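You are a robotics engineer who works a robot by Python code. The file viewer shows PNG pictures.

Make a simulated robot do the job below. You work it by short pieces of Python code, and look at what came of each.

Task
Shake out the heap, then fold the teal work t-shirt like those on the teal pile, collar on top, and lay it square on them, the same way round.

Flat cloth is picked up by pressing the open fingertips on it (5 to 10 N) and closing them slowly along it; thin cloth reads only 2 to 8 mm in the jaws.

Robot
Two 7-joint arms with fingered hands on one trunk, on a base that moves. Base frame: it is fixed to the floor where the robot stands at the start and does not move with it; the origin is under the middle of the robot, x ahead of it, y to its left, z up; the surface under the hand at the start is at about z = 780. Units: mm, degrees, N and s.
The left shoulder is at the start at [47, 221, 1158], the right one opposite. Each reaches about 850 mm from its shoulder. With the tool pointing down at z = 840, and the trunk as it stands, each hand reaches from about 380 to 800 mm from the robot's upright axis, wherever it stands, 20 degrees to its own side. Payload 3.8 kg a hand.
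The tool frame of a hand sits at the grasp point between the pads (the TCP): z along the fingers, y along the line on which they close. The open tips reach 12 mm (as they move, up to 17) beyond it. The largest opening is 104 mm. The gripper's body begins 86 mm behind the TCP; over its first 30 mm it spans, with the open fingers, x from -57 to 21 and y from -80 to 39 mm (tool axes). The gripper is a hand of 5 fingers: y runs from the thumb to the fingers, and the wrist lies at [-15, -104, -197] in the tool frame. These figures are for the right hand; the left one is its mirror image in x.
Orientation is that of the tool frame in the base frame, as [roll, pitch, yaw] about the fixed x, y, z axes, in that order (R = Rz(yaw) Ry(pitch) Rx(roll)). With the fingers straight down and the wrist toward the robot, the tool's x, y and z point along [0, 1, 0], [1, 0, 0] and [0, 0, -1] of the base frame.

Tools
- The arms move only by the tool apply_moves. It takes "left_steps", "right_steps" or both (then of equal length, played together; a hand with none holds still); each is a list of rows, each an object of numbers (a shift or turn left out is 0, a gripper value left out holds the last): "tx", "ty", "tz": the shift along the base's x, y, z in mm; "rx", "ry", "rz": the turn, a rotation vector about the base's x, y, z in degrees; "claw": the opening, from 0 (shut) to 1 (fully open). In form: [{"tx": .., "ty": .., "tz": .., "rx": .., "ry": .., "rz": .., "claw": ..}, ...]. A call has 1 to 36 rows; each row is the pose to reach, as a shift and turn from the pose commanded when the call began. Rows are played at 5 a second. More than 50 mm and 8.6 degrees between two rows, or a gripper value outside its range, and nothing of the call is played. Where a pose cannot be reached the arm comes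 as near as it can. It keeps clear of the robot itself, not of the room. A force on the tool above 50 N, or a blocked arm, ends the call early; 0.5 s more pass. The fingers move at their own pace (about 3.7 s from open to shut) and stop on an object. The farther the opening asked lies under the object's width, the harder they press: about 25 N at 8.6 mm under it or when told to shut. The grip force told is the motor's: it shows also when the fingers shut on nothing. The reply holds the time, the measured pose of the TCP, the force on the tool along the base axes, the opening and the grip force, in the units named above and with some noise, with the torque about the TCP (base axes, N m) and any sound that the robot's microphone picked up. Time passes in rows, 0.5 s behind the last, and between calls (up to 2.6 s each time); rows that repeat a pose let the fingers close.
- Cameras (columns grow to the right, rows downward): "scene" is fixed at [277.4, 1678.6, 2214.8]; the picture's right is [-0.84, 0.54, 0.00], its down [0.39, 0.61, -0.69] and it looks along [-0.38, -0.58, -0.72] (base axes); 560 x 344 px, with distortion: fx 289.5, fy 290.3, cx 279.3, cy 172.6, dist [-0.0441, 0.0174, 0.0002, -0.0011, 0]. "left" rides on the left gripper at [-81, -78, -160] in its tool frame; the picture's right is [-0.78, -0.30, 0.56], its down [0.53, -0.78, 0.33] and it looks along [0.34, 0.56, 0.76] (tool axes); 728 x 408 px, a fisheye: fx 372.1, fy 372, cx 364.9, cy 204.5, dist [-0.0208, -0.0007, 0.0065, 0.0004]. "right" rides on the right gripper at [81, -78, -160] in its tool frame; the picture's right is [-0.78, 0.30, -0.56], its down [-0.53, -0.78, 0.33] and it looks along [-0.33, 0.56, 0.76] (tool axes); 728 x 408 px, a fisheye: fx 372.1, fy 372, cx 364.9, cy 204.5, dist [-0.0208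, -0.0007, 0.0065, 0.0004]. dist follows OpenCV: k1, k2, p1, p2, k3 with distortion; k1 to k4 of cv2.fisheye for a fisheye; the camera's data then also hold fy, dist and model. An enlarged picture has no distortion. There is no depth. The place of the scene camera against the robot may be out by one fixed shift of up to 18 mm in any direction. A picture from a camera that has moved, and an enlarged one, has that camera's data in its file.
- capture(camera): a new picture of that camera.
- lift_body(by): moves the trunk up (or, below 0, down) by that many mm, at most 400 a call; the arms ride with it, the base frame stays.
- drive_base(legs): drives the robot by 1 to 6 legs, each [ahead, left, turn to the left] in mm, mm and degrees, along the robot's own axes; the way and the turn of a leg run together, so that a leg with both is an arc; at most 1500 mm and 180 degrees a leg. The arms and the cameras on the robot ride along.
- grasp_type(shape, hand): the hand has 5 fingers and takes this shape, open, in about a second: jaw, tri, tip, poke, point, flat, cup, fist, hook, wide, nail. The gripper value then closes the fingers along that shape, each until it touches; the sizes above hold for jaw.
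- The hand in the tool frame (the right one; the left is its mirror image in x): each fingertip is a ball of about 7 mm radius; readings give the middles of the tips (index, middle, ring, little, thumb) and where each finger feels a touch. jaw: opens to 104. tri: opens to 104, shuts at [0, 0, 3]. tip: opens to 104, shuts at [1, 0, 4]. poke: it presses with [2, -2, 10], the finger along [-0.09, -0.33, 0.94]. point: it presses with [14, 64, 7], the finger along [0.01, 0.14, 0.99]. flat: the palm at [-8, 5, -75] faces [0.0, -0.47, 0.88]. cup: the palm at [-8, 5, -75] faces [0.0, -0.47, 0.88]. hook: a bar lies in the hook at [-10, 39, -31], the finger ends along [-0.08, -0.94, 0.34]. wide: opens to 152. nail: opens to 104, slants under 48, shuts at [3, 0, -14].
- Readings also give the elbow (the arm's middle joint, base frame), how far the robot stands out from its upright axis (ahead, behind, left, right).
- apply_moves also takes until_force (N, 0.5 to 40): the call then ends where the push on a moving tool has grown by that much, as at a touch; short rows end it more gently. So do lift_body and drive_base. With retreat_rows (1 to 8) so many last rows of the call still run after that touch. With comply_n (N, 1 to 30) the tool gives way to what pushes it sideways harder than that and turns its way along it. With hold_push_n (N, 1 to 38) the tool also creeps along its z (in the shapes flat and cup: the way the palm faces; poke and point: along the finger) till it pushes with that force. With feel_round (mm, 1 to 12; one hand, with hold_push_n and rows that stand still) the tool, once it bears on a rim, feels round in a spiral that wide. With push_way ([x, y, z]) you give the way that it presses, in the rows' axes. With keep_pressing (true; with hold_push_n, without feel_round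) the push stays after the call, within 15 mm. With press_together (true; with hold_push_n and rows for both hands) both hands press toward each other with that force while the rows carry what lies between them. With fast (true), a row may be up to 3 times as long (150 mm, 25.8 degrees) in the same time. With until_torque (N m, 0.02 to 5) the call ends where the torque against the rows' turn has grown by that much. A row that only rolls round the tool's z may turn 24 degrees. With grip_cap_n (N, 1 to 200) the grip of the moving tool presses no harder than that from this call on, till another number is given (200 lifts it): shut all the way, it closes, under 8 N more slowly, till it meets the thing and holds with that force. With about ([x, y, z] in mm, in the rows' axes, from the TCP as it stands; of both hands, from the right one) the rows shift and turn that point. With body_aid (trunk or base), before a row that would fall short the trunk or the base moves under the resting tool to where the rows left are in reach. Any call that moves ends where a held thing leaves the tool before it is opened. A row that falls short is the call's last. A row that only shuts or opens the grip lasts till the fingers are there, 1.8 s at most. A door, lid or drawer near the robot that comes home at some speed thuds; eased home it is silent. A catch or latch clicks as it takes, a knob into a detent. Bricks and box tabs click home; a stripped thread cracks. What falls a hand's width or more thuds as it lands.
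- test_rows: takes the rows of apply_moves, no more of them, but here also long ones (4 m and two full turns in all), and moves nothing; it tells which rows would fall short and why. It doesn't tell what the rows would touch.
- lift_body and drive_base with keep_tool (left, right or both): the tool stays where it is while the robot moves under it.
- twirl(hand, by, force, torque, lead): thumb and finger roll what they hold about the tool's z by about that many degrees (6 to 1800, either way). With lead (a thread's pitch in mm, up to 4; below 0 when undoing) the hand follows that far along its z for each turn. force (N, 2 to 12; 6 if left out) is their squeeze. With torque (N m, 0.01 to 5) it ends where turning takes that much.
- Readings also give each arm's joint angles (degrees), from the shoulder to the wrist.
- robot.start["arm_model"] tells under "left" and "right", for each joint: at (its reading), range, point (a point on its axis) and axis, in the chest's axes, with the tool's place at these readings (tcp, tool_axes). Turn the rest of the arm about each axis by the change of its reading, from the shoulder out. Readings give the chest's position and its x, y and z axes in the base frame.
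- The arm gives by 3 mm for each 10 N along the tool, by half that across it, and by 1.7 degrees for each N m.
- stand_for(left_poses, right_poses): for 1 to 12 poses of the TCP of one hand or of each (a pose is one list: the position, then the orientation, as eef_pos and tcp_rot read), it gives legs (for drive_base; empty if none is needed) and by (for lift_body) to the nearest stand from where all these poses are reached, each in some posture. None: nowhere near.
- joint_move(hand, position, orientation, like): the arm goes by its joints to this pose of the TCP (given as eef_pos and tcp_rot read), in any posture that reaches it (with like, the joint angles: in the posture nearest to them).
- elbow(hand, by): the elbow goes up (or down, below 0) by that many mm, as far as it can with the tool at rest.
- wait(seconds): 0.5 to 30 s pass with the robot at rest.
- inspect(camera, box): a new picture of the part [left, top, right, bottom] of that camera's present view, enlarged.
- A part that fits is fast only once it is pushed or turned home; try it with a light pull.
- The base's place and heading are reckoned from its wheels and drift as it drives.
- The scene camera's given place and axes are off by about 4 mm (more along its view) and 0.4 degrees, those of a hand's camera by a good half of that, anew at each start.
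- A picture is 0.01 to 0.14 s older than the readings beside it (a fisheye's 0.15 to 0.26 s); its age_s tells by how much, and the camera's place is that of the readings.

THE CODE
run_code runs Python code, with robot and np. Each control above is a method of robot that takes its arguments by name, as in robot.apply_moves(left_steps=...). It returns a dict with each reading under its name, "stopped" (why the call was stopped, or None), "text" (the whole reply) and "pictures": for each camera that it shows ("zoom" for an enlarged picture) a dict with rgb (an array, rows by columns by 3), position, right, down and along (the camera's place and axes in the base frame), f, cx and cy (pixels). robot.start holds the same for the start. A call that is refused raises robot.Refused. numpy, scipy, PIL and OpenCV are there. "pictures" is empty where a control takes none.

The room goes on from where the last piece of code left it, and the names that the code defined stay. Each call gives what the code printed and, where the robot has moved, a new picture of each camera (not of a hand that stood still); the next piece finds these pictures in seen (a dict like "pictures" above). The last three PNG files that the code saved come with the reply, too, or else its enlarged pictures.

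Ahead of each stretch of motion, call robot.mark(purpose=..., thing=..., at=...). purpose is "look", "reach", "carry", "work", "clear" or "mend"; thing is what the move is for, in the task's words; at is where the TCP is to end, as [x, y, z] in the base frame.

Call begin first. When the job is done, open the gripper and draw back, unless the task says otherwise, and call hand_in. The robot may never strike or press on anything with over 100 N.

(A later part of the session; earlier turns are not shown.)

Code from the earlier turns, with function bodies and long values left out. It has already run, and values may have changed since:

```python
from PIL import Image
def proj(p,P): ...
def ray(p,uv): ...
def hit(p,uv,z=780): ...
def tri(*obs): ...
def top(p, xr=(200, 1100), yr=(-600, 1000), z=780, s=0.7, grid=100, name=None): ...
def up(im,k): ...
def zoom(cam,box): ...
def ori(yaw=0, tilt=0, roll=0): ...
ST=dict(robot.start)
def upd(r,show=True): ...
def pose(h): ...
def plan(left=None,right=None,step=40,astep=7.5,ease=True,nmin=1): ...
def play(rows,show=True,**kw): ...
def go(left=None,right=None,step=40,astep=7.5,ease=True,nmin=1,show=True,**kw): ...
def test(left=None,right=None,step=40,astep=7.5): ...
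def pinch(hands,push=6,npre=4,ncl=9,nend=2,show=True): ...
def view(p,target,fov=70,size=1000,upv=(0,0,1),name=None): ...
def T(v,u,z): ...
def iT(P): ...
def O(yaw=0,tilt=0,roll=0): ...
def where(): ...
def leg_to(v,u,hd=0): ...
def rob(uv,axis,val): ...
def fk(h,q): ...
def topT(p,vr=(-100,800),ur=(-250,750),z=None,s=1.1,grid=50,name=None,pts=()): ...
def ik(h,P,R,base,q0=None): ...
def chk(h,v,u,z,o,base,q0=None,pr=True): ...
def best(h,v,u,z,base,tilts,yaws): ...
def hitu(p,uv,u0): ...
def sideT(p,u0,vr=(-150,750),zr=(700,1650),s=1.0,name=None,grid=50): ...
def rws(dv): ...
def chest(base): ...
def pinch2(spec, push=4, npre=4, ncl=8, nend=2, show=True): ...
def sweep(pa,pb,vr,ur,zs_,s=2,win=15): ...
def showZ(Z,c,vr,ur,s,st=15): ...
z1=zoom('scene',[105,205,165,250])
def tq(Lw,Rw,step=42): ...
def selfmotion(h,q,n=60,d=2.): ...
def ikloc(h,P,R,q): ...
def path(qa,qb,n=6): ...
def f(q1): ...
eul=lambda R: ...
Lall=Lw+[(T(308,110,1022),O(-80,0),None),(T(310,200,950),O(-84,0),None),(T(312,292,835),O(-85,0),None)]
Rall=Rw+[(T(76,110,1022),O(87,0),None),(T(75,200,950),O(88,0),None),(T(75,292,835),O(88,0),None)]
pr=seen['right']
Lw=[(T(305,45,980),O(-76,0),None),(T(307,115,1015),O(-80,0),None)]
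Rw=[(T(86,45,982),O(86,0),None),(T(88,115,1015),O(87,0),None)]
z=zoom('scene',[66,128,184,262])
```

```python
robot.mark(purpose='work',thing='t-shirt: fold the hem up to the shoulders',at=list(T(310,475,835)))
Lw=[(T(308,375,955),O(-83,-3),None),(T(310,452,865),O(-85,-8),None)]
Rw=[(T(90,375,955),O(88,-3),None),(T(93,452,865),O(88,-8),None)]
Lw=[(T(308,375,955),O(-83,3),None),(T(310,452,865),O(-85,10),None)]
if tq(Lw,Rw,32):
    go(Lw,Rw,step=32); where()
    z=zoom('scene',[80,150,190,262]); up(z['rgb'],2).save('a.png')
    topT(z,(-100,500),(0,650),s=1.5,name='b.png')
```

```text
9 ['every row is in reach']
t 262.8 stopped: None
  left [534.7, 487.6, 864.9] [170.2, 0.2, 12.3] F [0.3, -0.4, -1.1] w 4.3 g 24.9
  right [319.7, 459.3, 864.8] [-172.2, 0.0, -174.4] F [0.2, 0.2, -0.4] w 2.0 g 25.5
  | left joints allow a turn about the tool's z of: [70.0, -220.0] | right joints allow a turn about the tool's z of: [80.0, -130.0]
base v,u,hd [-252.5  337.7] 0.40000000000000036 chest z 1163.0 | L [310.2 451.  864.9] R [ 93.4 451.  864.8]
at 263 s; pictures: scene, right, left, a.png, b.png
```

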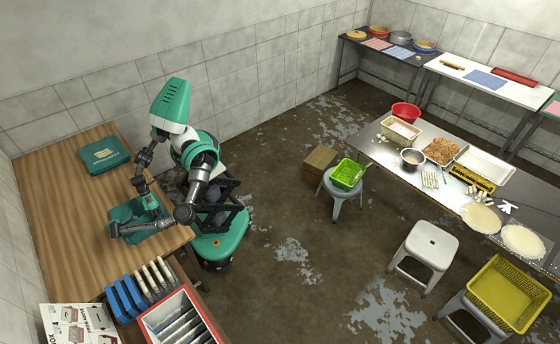

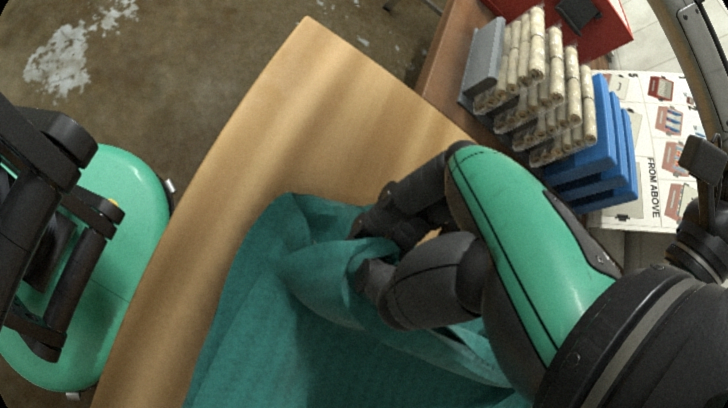

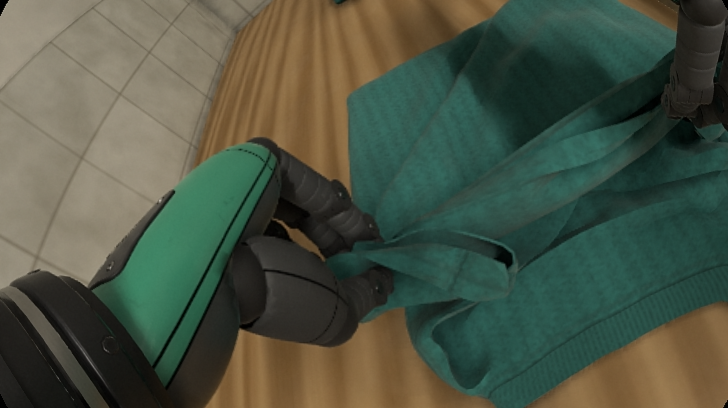

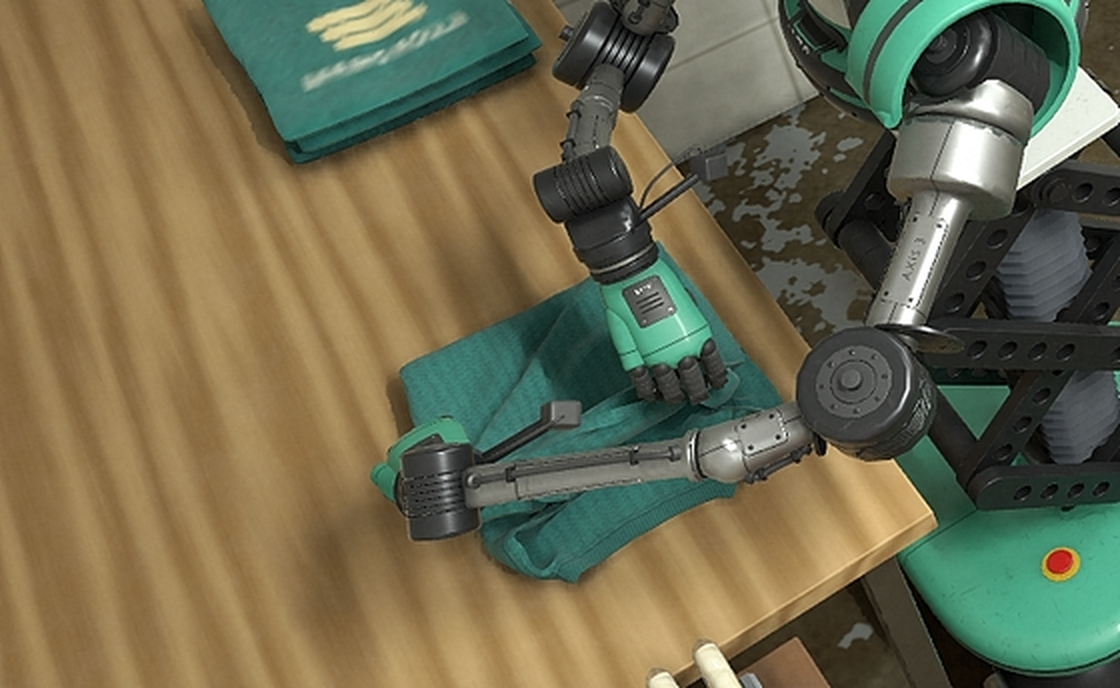

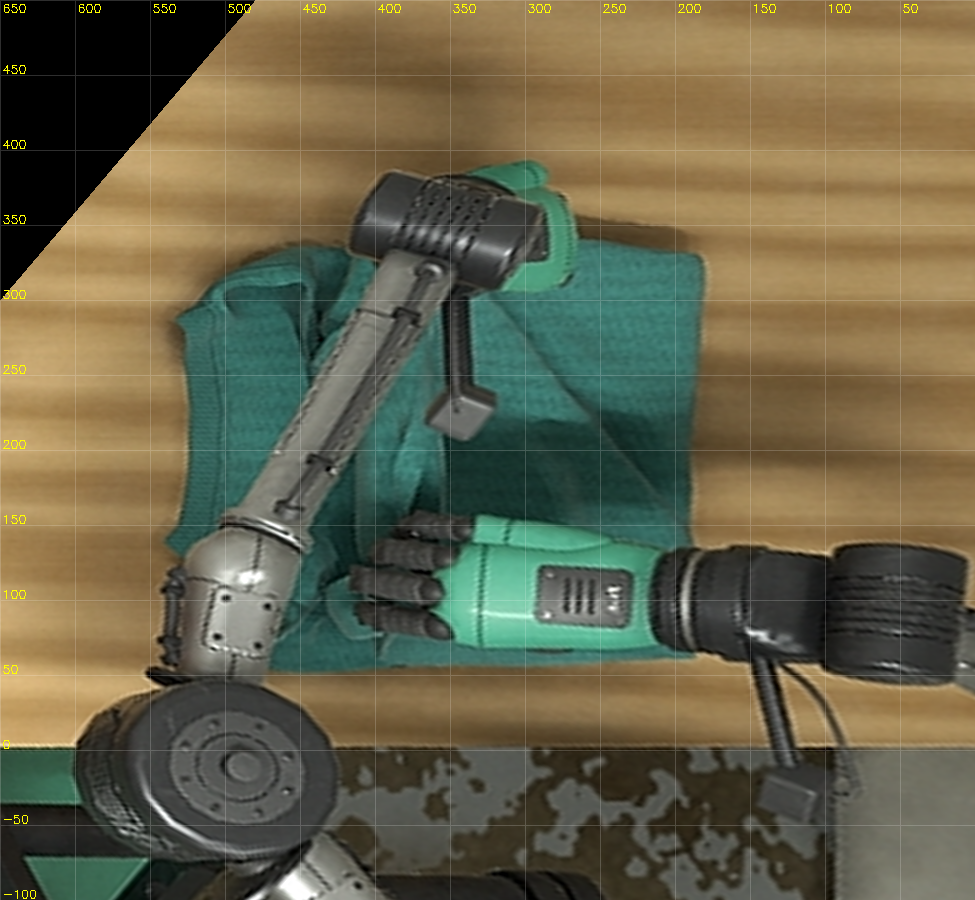

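```python
pl=robot.capture(camera='left')['pictures']['left']; pr=robot.capture(camera='right')['pictures']['right']
zs=z
for n,a,b in [('foldfar',(349,97),(401/2,369/2)),('neckfar',(497,407),(577/2,582/2))]:
    X,e=tri((pl,a),(zs,b)); print(n,iT(X),np.round(e,1))
for zz in (795,805,815): print(zz,iT(hit(pl,(349,97),zz)),iT(hit(pl,(430,55),zz)),iT(hit(pl,(500,8),zz)))
up(zoom('left',[340,100,728,408])['rgb'],1).save('a.png')
up(zoom('right',[200,150,520,408])['rgb'],1).save('b.png')
zp=zoom('scene',[72,120,140,180]); topT(zp,(0,400),(-600,-100),z=820,s=2,grid=25,name='c.png')
```

```text
foldfar [324.6 227.4 826.8] [0.2 0.2]
neckfar [287.4 528.5 779.9] [2.2 2.2]
795 [342.8 171.1 795. ] [234.6 196.  795. ] [138.8 189.4 795. ]
805 [337.1 188.9 805. ] [234.  212.5 805. ] [142.7 206.3 805. ]
815 [331.4 206.6 815. ] [233.4 229.1 815. ] [146.6 223.2 815. ]
at 263 s; pictures: a.png, b.png, c.png
```

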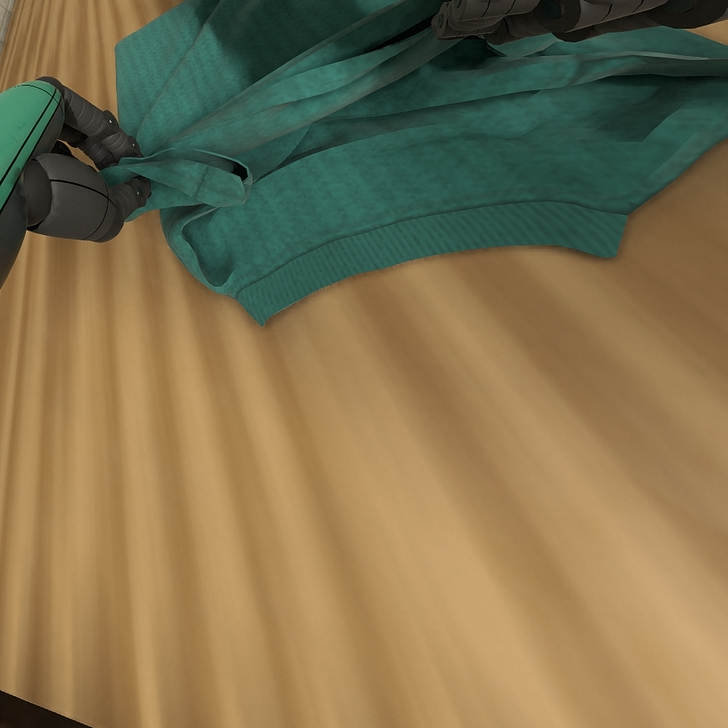

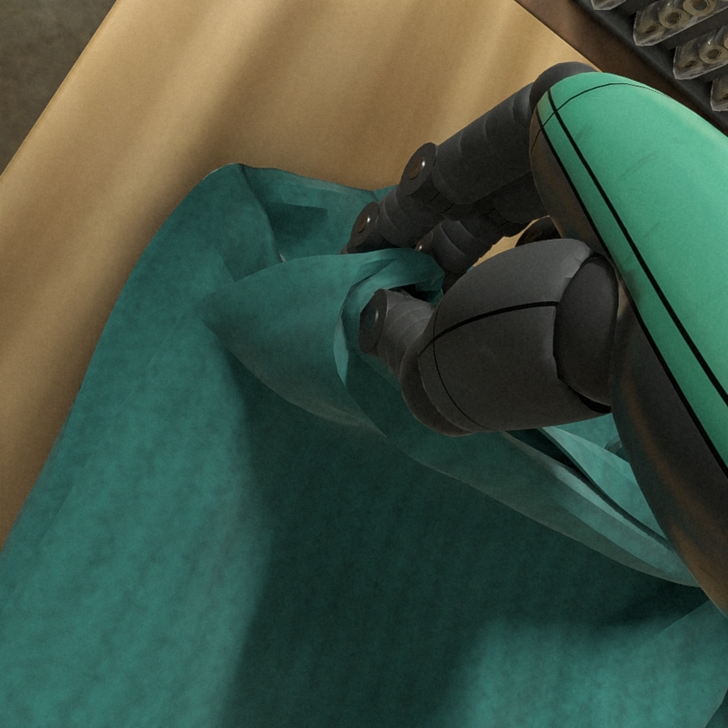

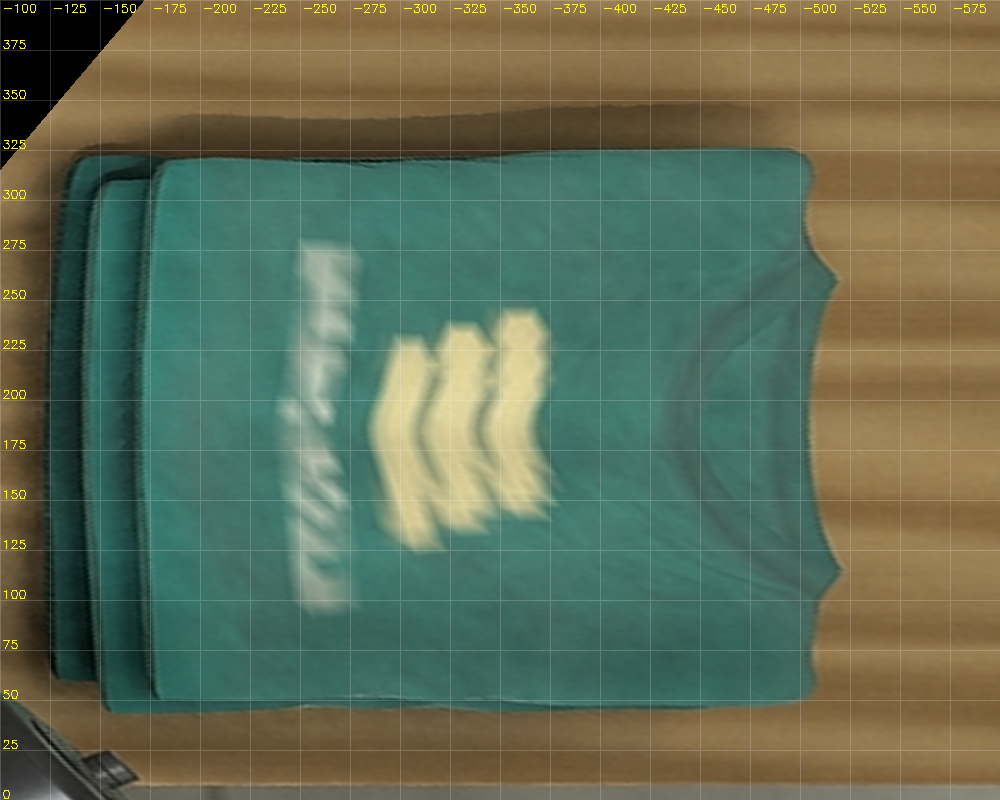

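```python
Lw=[(T(311,456,826),O(-85,10),None)]; Rw=[(T(88,458,826),O(88,-8),None)]
go(Lw,Rw,step=16)
robot.mark(purpose='reach',thing='folded t-shirt: shoulder and hem corners together',at=list(T(310,466,800)))
Lw=[(T(310,466,826),None,.55)]; Rw=[(T(83,472,826),None,.55)]
go(Lw,Rw,nmin=10,ease=False); where()
pl=robot.capture(camera='left')['pictures']['left']; pr=robot.capture(camera='right')['pictures']['right']
up(zoom('left',[260,110,580,408])['rgb'],1).save('a.png')
up(zoom('right',[180,110,500,408])['rgb'],1).save('b.png')
z=zoom('scene',[95,185,180,255]); up(z['rgb'],2).save('c.png')
```

```text
t 264.4 stopped: None
  left [534.6, 492.8, 825.7] [169.9, -0.1, 12.7] F [0.0, -0.3, -0.4] w 4.3 g 24.9
  right [313.1, 465.7, 825.8] [-172.2, 0.1, -174.4] F [0.6, 0.3, 0.2] w 2.0 g 24.8
  | left joints allow a turn about the tool's z of: [60.0, -240.0] | right joints allow a turn about the tool's z of: [90.0, -120.0]
t 267.0 stopped: None
  left [532.4, 502.6, 826.6] [169.9, -0.2, 12.7] F [0.8, 0.0, -1.1] w 55.4 g 0.2
  right [306.7, 479.2, 825.9] [-172.2, 0.1, -174.4] F [0.2, 0.3, 0.2] w 56.2 g 0.1
  | left joints allow a turn about the tool's z of: [60.0, -240.0] | right joints allow a turn about the tool's z of: [90.0, -110.0]
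base v,u,hd [-252.5  337.7] 0.40000000000000036 chest z 1163.0 | L [309.9 466.1 826.6] R [ 83.1 472.4 825.9]
at 268 s; pictures: scene, right, left, a.png, b.png, c.png
```

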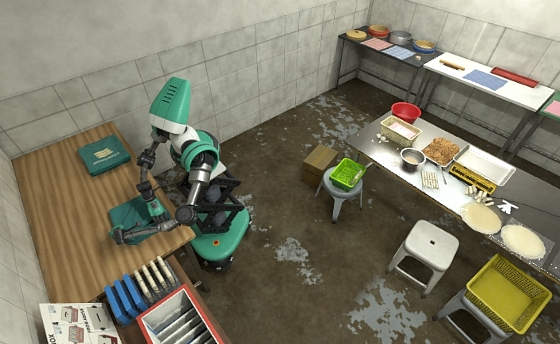

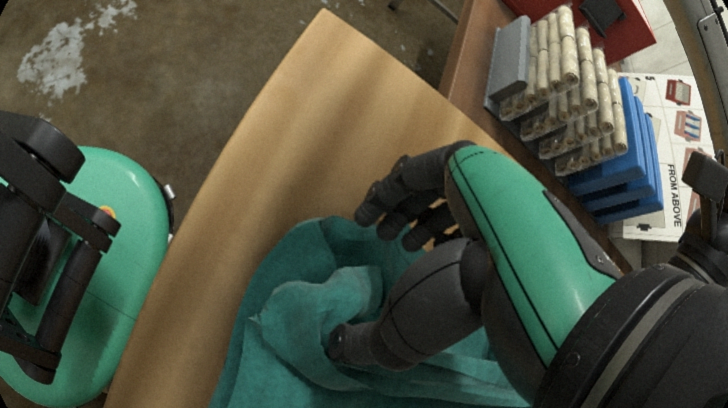

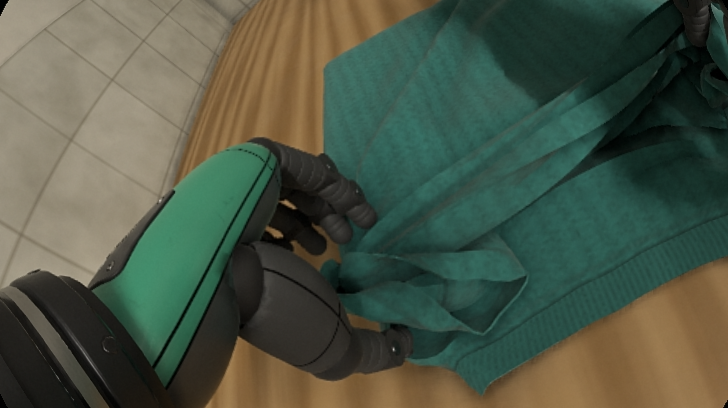

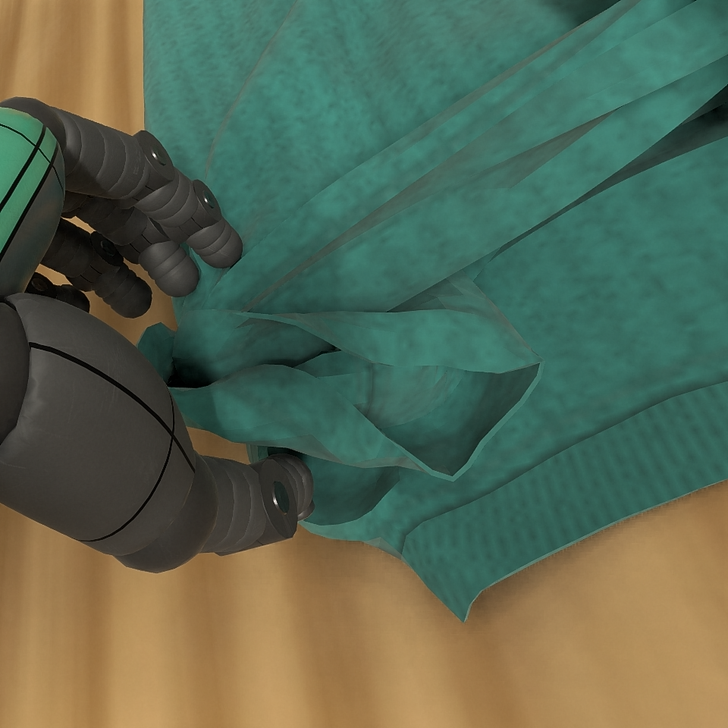

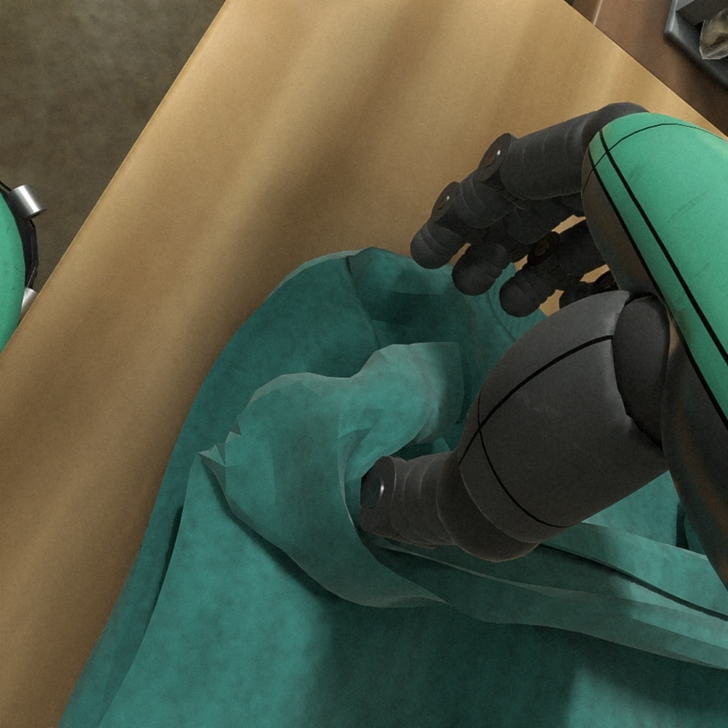

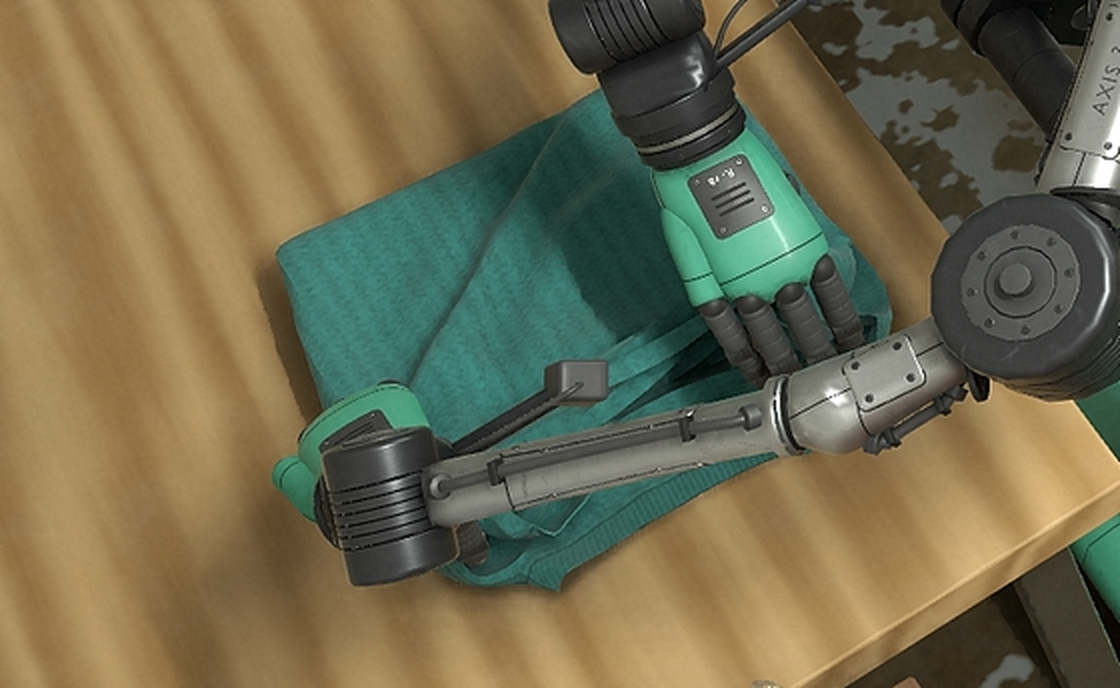

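```python
def tips(h):
    p,R=pose(h); return [iT(p+R@np.array(t)) for t in ST[h+'_fingertips']]
tl=tips('left'); tr=tips('right'); print(np.round(tl),np.round(tr))
zl=zoom('left',[260,110,580,408]); zr=zoom('right',[180,110,500,408])
a=topT(zl,(220,380),(380,560),z=795,s=3.5,grid=25,pts=[t[:2] for t in tl])
b=topT(zr,(20,180),(380,560),z=795,s=3.5,grid=25,pts=[t[:2] for t in tr])
Image.fromarray(np.hstack([a,b])).save('a.png')
topT(z1,(20,380),(380,560),z=795,s=2.5,grid=25,pts=[t[:2] for t in tl+tr],name='b.png')
```

```text
[[307. 429. 829.]
 [324. 431. 829.]
 [340. 433. 833.]
 [356. 436. 845.]
 [307. 501. 817.]] [[ 79. 506. 818.]
 [ 95. 507. 817.]
 [112. 508. 821.]
 [127. 510. 833.]
 [ 83. 436. 828.]]
at 268 s; pictures: a.png, b.png
```

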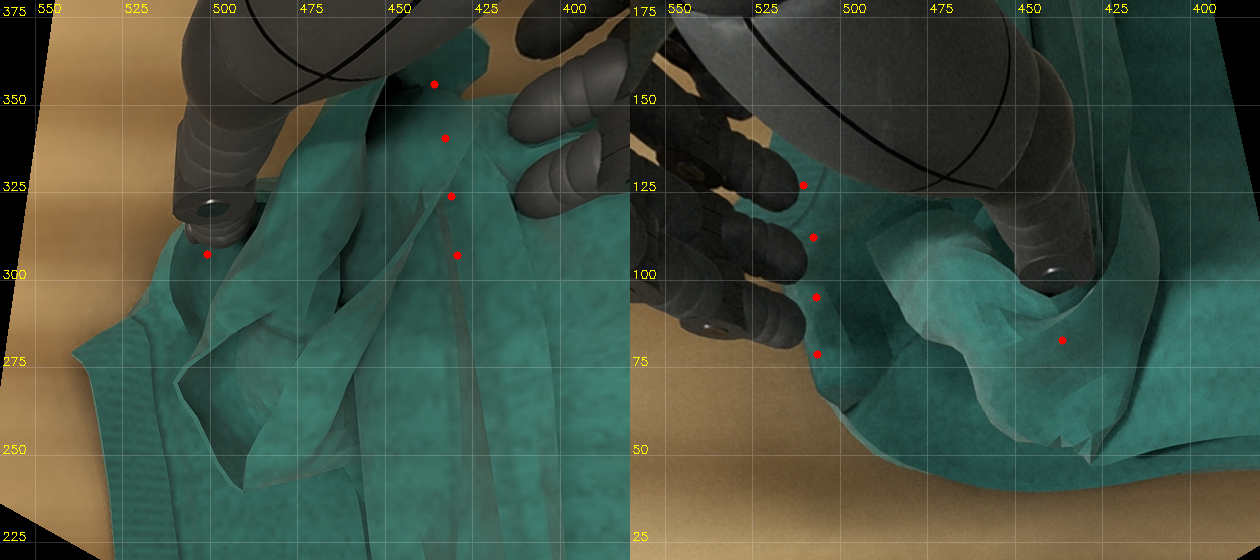

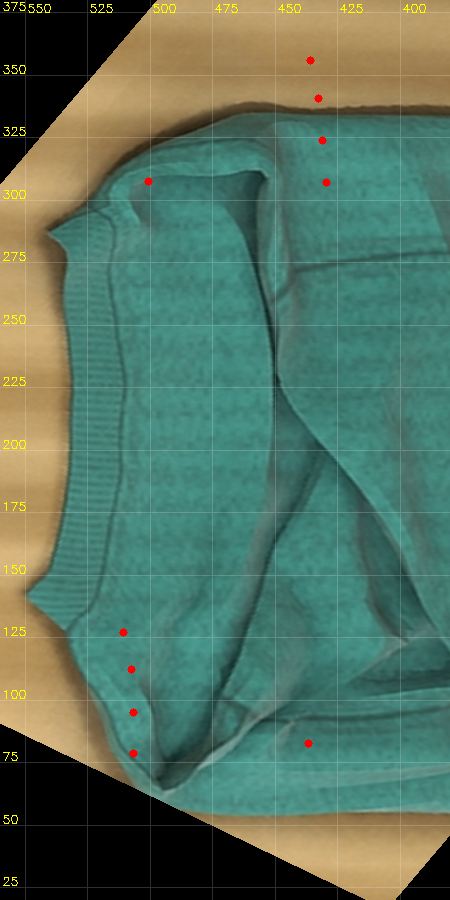

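```python
Lw=[(T(309,477,821),None,None),(T(309,479,806),None,None)]; Rw=[(T(82,483,821),None,None),(T(82,485,806),None,None)]
go(Lw,Rw,step=9,ease=False)
up(zoom('left',[260,110,580,408])['rgb'],1).save('a.png')
up(zoom('right',[180,110,500,408])['rgb'],1).save('b.png')
```

```text
t 268.8 stopped: None
  left [530.0, 515.2, 805.7] [169.9, -0.2, 12.7] F [0.3, -0.1, -0.4] w 56.2 g 0.1
  right [304.1, 491.2, 806.6] [-172.2, 0.0, -174.5] F [0.1, 0.5, 0.7] w 56.2 g 0.0
  | left joints allow a turn about the tool's z of: [60.0, -240.0] | right joints allow a turn about the tool's z of: [90.0, -100.0]
at 269 s; pictures: scene, right, left, a.png, b.png
```

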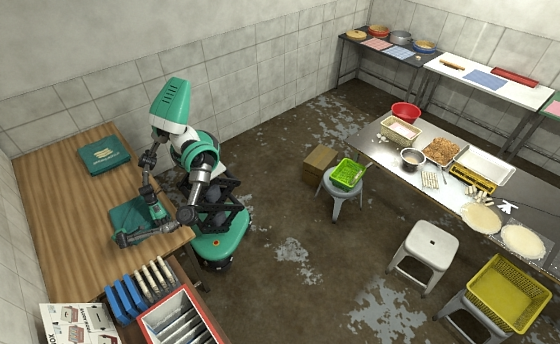

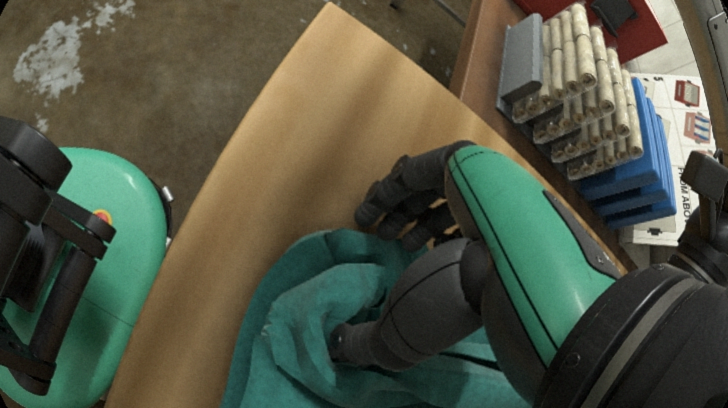

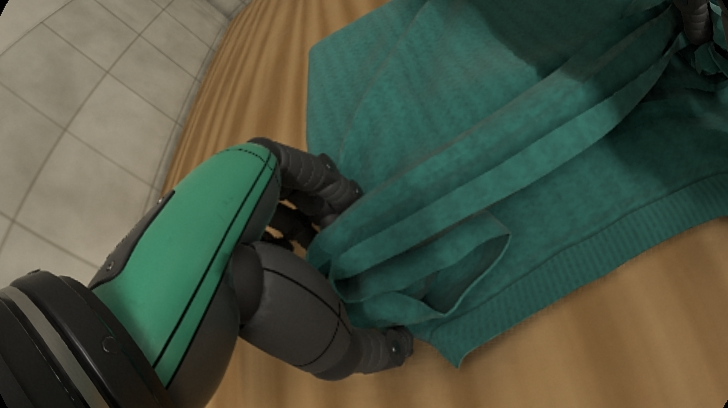

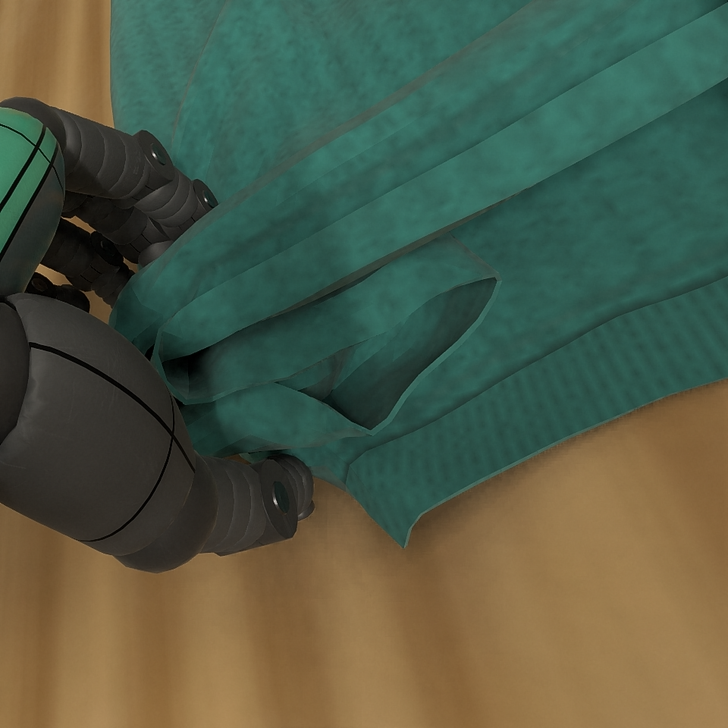

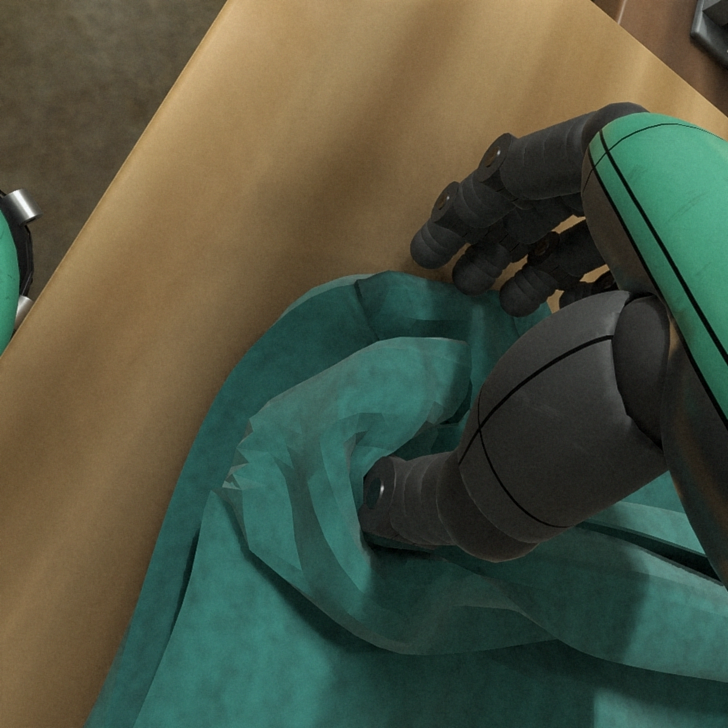

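```python
pinch(['left','right'],push=5,npre=4,ncl=10,nend=3); where()
up(zoom('left',[260,110,580,408])['rgb'],1).save('a.png')
up(zoom('right',[180,110,500,408])['rgb'],1).save('b.png')
z=zoom('scene',[95,185,180,255]); up(z['rgb'],2).save('c.png')
```

```text
t 277.2 stopped: None
  left [530.5, 511.2, 800.8] [169.4, -0.4, 12.7] F [0.7, -2.2, 5.7] w 13.3 g 25.4
  right [302.9, 490.1, 797.6] [-172.3, 0.1, -174.4] F [-1.0, 0.3, 6.0] w 3.9 g 25.4
  | left joints allow a turn about the tool's z of: [50.0, -240.0] | right joints allow a turn about the tool's z of: [90.0, -100.0]
base v,u,hd [-252.5  337.7] 0.40000000000000036 chest z 1162.3 | L [309.1 474.9 800.8] R [ 80.7 483.7 797.6]
at 279 s; pictures: scene, right, left, a.png, b.png, c.png
```

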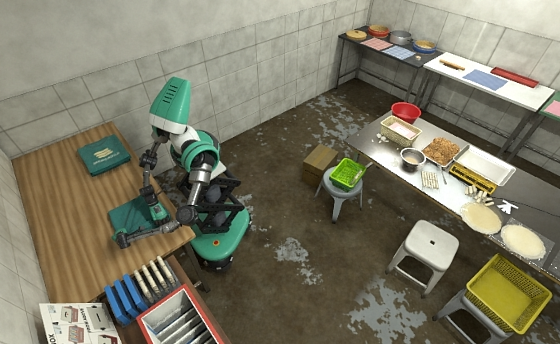

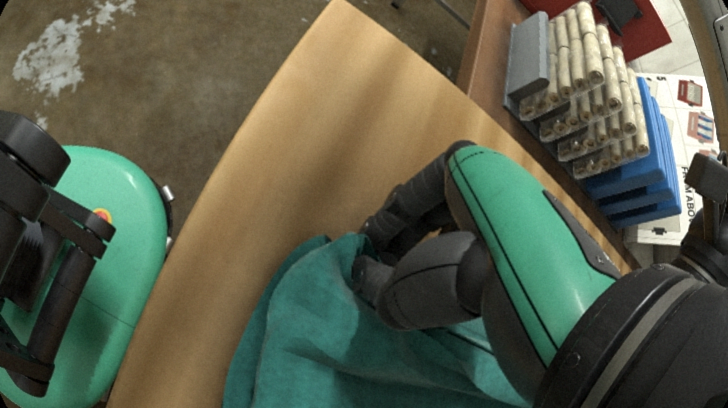

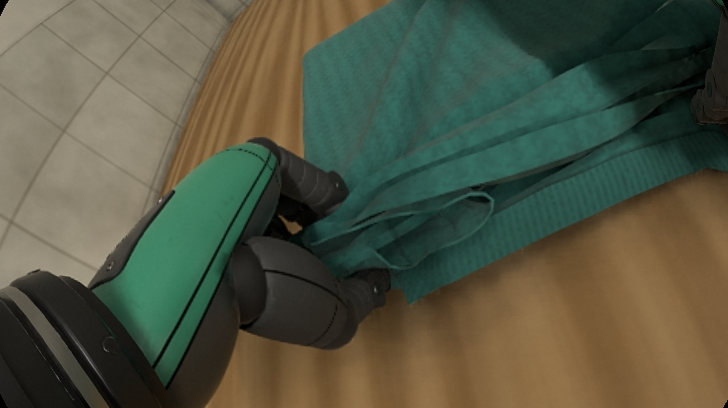

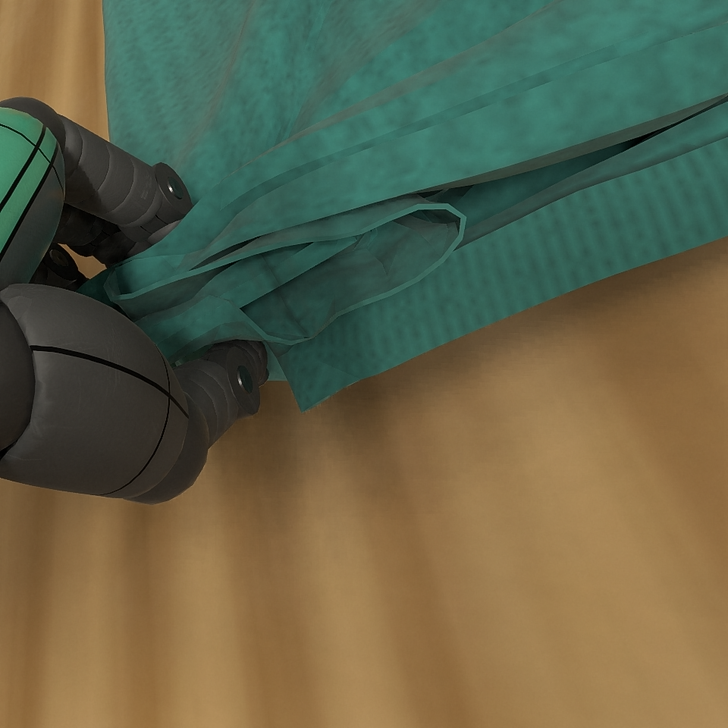

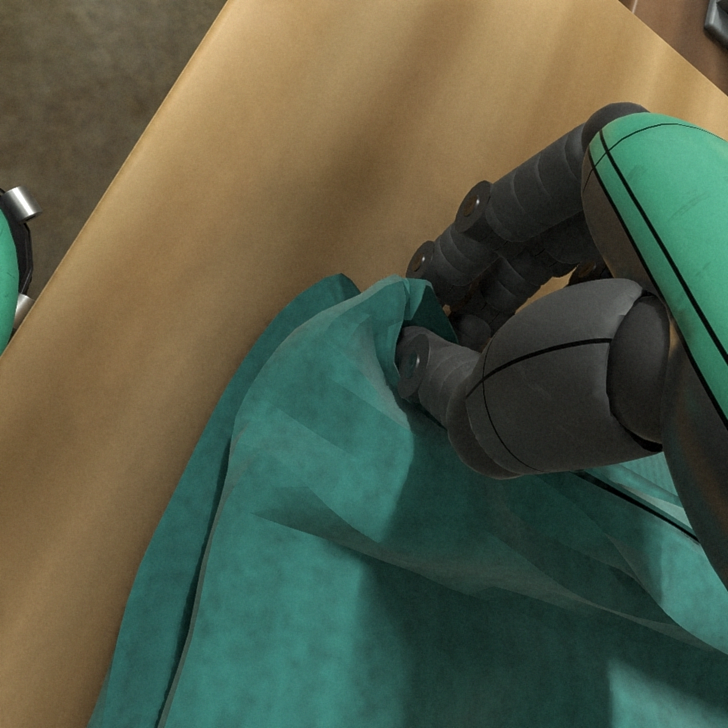

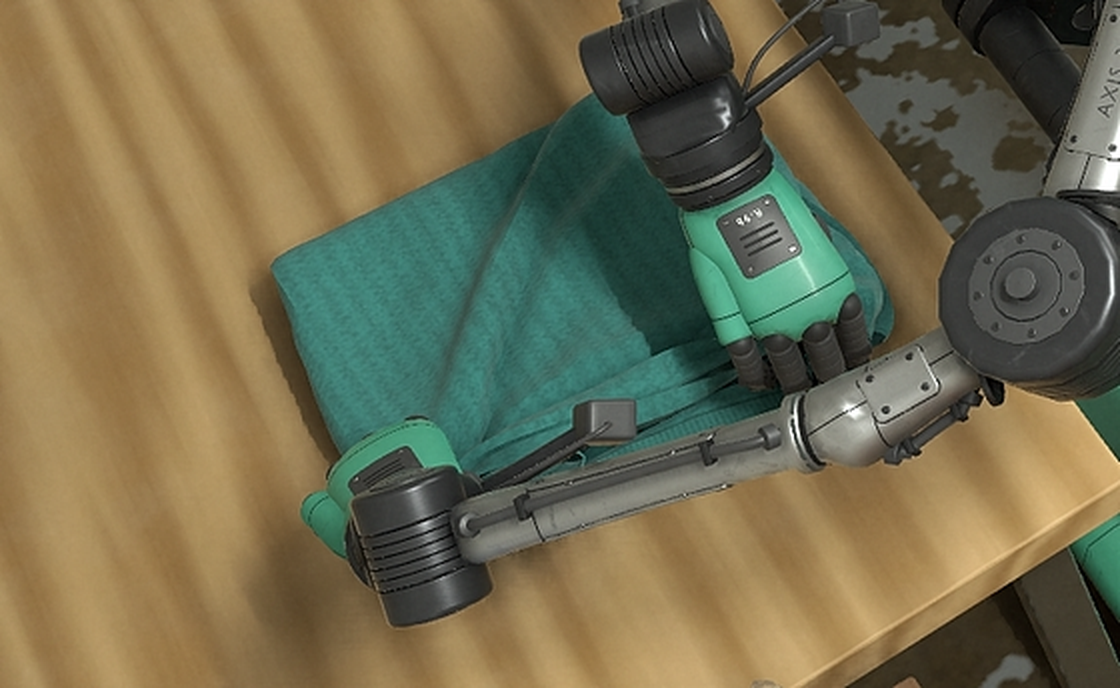

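```python
robot.mark(purpose='carry',thing='folded t-shirt to the teal pile',at=list(T(300,-480,850)))
Lw=[(T(309,470,830),O(-85,6),None),(T(309,450,890),O(-85,0),None)]; Rw=[(T(81,478,830),O(88,-5),None),(T(81,455,890),O(88,0),None)]
go(Lw,Rw,step=22); where()
up(zoom('left',[260,110,728,408])['rgb'],1).save('a.png')
up(zoom('right',[180,110,500,408])['rgb'],1).save('b.png')
z=zoom('scene',[95,175,180,255]); up(z['rgb'],2).save('c.png')
```

```text
t 281.3 stopped: None
  left [533.4, 488.6, 885.7] [-179.6, 0.1, 12.4] F [0.2, -0.2, -1.5] w 12.5 g 24.5
  right [307.7, 461.2, 886.8] [-179.4, -0.1, -174.7] F [0.0, 0.2, -0.5] w 1.6 g 24.4
  | left joints allow a turn about the tool's z of: [70.0, -230.0] | right joints allow a turn about the tool's z of: [80.0, -180.0]
base v,u,hd [-252.5  337.7] 0.40000000000000036 chest z 1162.2 | L [309.1 452.1 885.7] R [ 81.7 454.4 886.8]
at 282 s; pictures: scene, right, left, a.png, b.png, c.png
```

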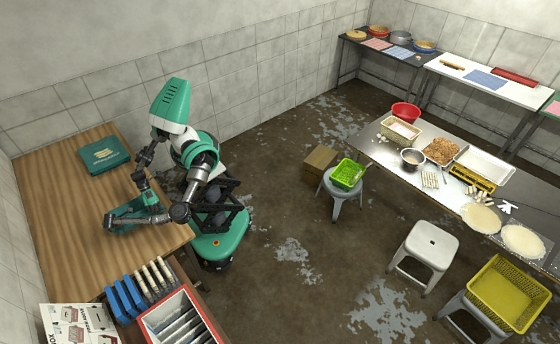

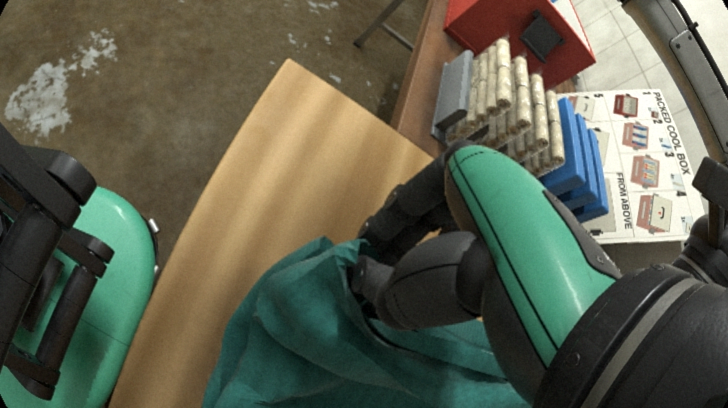

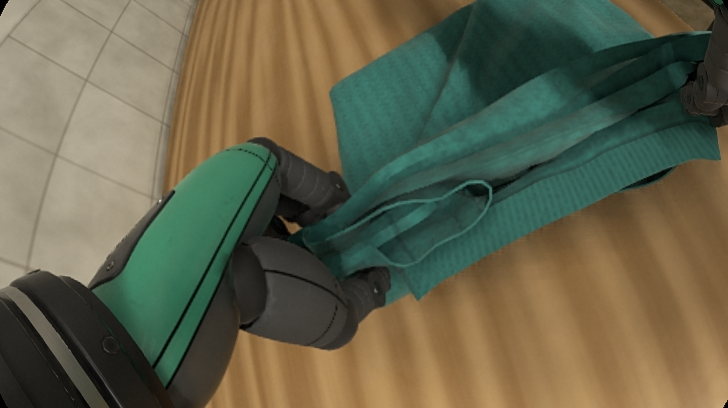

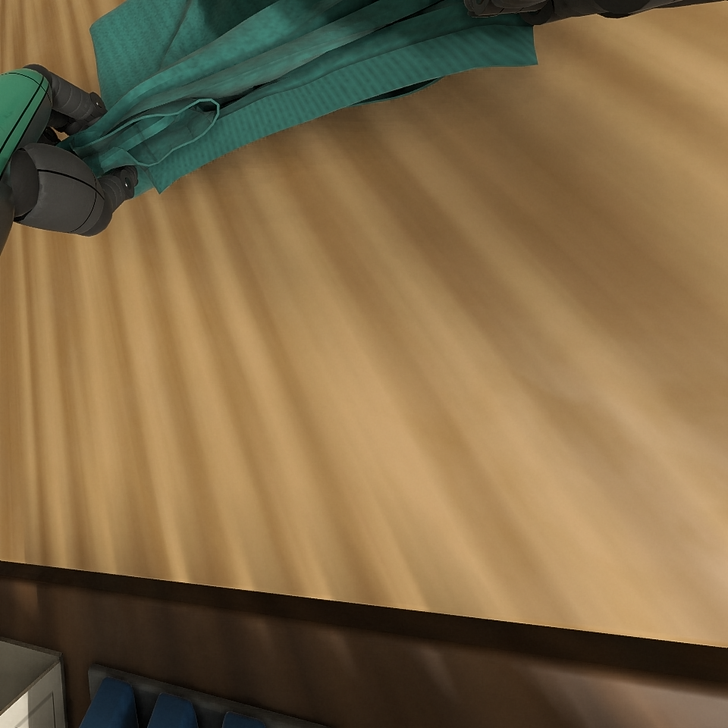

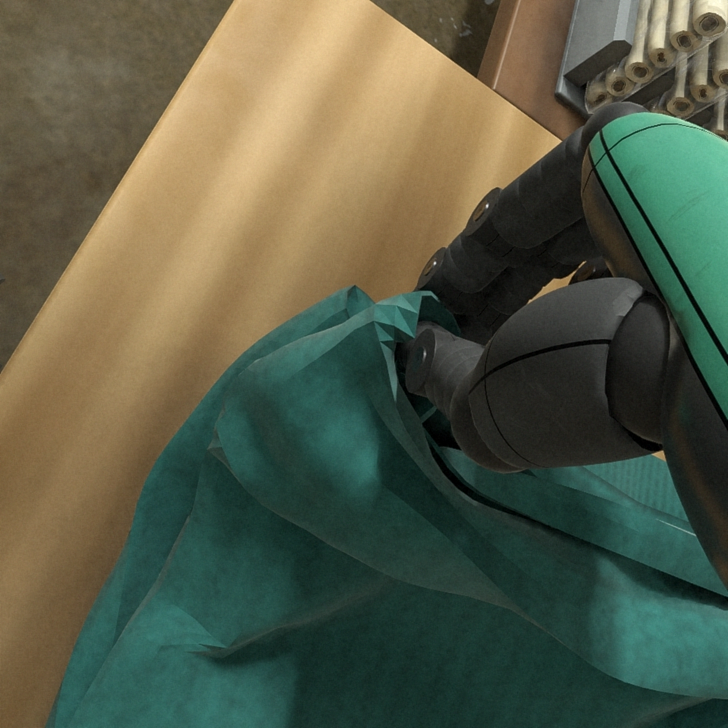

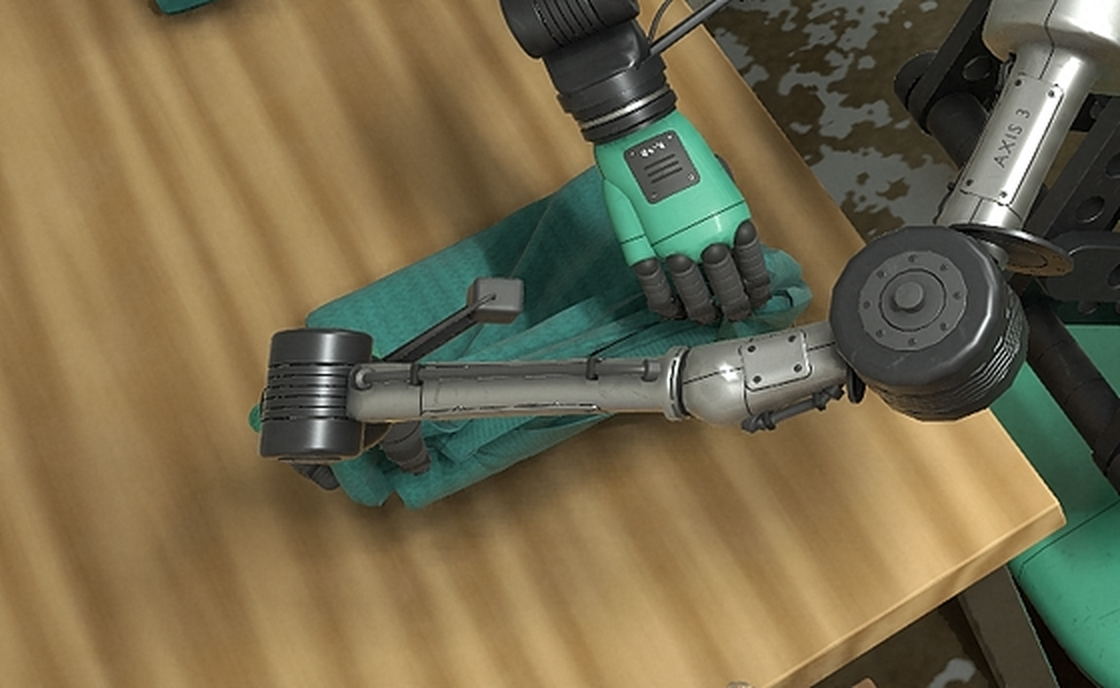

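```python
for dz in(0,60,100):
    print('--- dz',dz)
    b0=(-252,338,0,dz); b1=(-262,-140,-20,dz)
    ql=np.array(ST['left_joint angles']); qr=np.array(ST['right_joint angles'])
    e,ql=chk('left',309,430,1115,(-85,5),b0,ql); e,qr=chk('right',81,430,1115,(88,5),b0,qr)
    for (u,z,tl_,tr_) in [(-180,1115,5,5),(-340,1030,-10,15),(-490,850,-25,25)]:
        e,ql=chk('left',300,u,z,(-85,tl_),b1,ql); e,qr=chk('right',72,u,z,(88,tr_),b1,qr)
```

```text
--- dz 0
left (309, 430, 1115) (-85, 5) (-252, 338, 0, 0) err 0 [  81.   21.  -31.   72.   85. -102.  -41.] elbow [  69.  650. 1104.]
right (81, 430, 1115) (88, 5) (-252, 338, 0, 0) err 0 [  70.    6.  -39.  116.   77. -101.    2.] elbow [  66.  104. 1045.]
left (300, -180, 1115) (-85, 5) (-262, -140, -20, 0) err 0 [  71.   30.  -21.   90.   78. -102.  -24.] elbow [ 133.   98. 1068.]
right (72, -180, 1115) (88, 5) (-262, -140, -20, 0) err 0 [  69.    4.  -36.  109.   88. -105.  -17.] elbow [ -42. -460. 1041.]
left (300, -340, 1030) (-85, -10) (-262, -140, -20, 0) err 0 [ 80.   5. -39.  63.  59. -96. -24.] elbow [ 129.  -38. 1092.]
right (72, -340, 1030) (88, 15) (-262, -140, -20, 0) err 0 [  46.   24.  -16.  112.   98. -107.  -42.] elbow [-152. -535.  966.]
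left (300, -490, 850) (-85, -25) (-262, -140, -20, 0) err 59 [ 89. -20. -95.  12. 101. -60. -35.] elbow [  59. -157. 1116.]
right (72, -490, 850) (88, 25) (-262, -140, -20, 0) err 0 [  31.   30.   -6.   80.   95. -112.  -87.] elbow [-220. -543.  937.]
--- dz 60
left (309, 430, 1115) (-85, 5) (-252, 338, 0, 60) err 0 [ 72.  22. -33.  71.  84. -97. -47.] elbow [  45.  652. 1139.]
right (81, 430, 1115) (88, 5) (-252, 338, 0, 60) err 0 [ 60.  11. -43. 117.  73. -94.  -4.] elbow [  31.   79. 1074.]
left (300, -180, 1115) (-85, 5) (-262, -140, -20, 60) err 0 [ 61.  31. -23.  89.  76. -95. -29.] elbow [ 106.  113. 1102.]
right (72, -180, 1115) (88, 5) (-262, -140, -20, 60) err 0 [  59.    9.  -40.  110.   84. -100.  -24.] elbow [ -81. -470. 1071.]
left (300, -340, 1030) (-85, -10) (-262, -140, -20, 60) err 0 [ 72.   5. -40.  59.  56. -90. -29.] elbow [ 108.  -33. 1132.]
right (72, -340, 1030) (88, 15) (-262, -140, -20, 60) err 0 [  38.   27.  -20.  108.   94. -102.  -52.] elbow [-192. -533. 1015.]
left (300, -490, 850) (-85, -25) (-262, -140, -20, 60) err 73 [ 79. -20. -90.  14.  87. -53. -31.] elbow [  39. -150. 1151.]
right (72, -490, 850) (88, 25) (-262, -140, -20, 60) err 0 [  31.   28.  -11.   67.   91. -108.  -98.] elbow [-219. -532. 1001.]
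--- dz 100
left (309, 430, 1115) (-85, 5) (-252, 338, 0, 100) err 0 [ 67.  21. -34.  68.  82. -94. -51.] elbow [  30.  651. 1165.]
right (81, 430, 1115) (88, 5) (-252, 338, 0, 100) err 0 [ 54.  14. -46. 116.  70. -90.  -9.] elbow [   6.   65. 1098.]
left (300, -180, 1115) (-85, 5) (-262, -140, -20, 100) err 0 [ 55.  32. -24.  88.  75. -91. -32.] elbow [  88.  119. 1129.]
right (72, -180, 1115) (88, 5) (-262, -140, -20, 100) err 0 [ 53.  12. -42. 110.  82. -97. -29.] elbow [-108. -474. 1096.]
left (300, -340, 1030) (-85, -10) (-262, -140, -20, 100) err 0 [ 68.   4. -41.  54.  55. -85. -32.] elbow [  92.  -35. 1163.]
right (72, -340, 1030) (88, 15) (-262, -140, -20, 100) err 0 [ 33.  28. -23. 104.  92. -99. -59.] elbow [-213. -530. 1051.]
left (300, -490, 850) (-85, -25) (-262, -140, -20, 100) err 87 [ 73. -20. -90.  13.  85. -47. -33.] elbow [  24. -145. 1176.]
right (72, -490, 850) (88, 25) (-262, -140, -20, 100) err 0 [  33.   26.  -14.   55.   88. -106. -107.] elbow [-209. -523. 1048.]
at 282 s; pictures: none, as the robot has not moved
```

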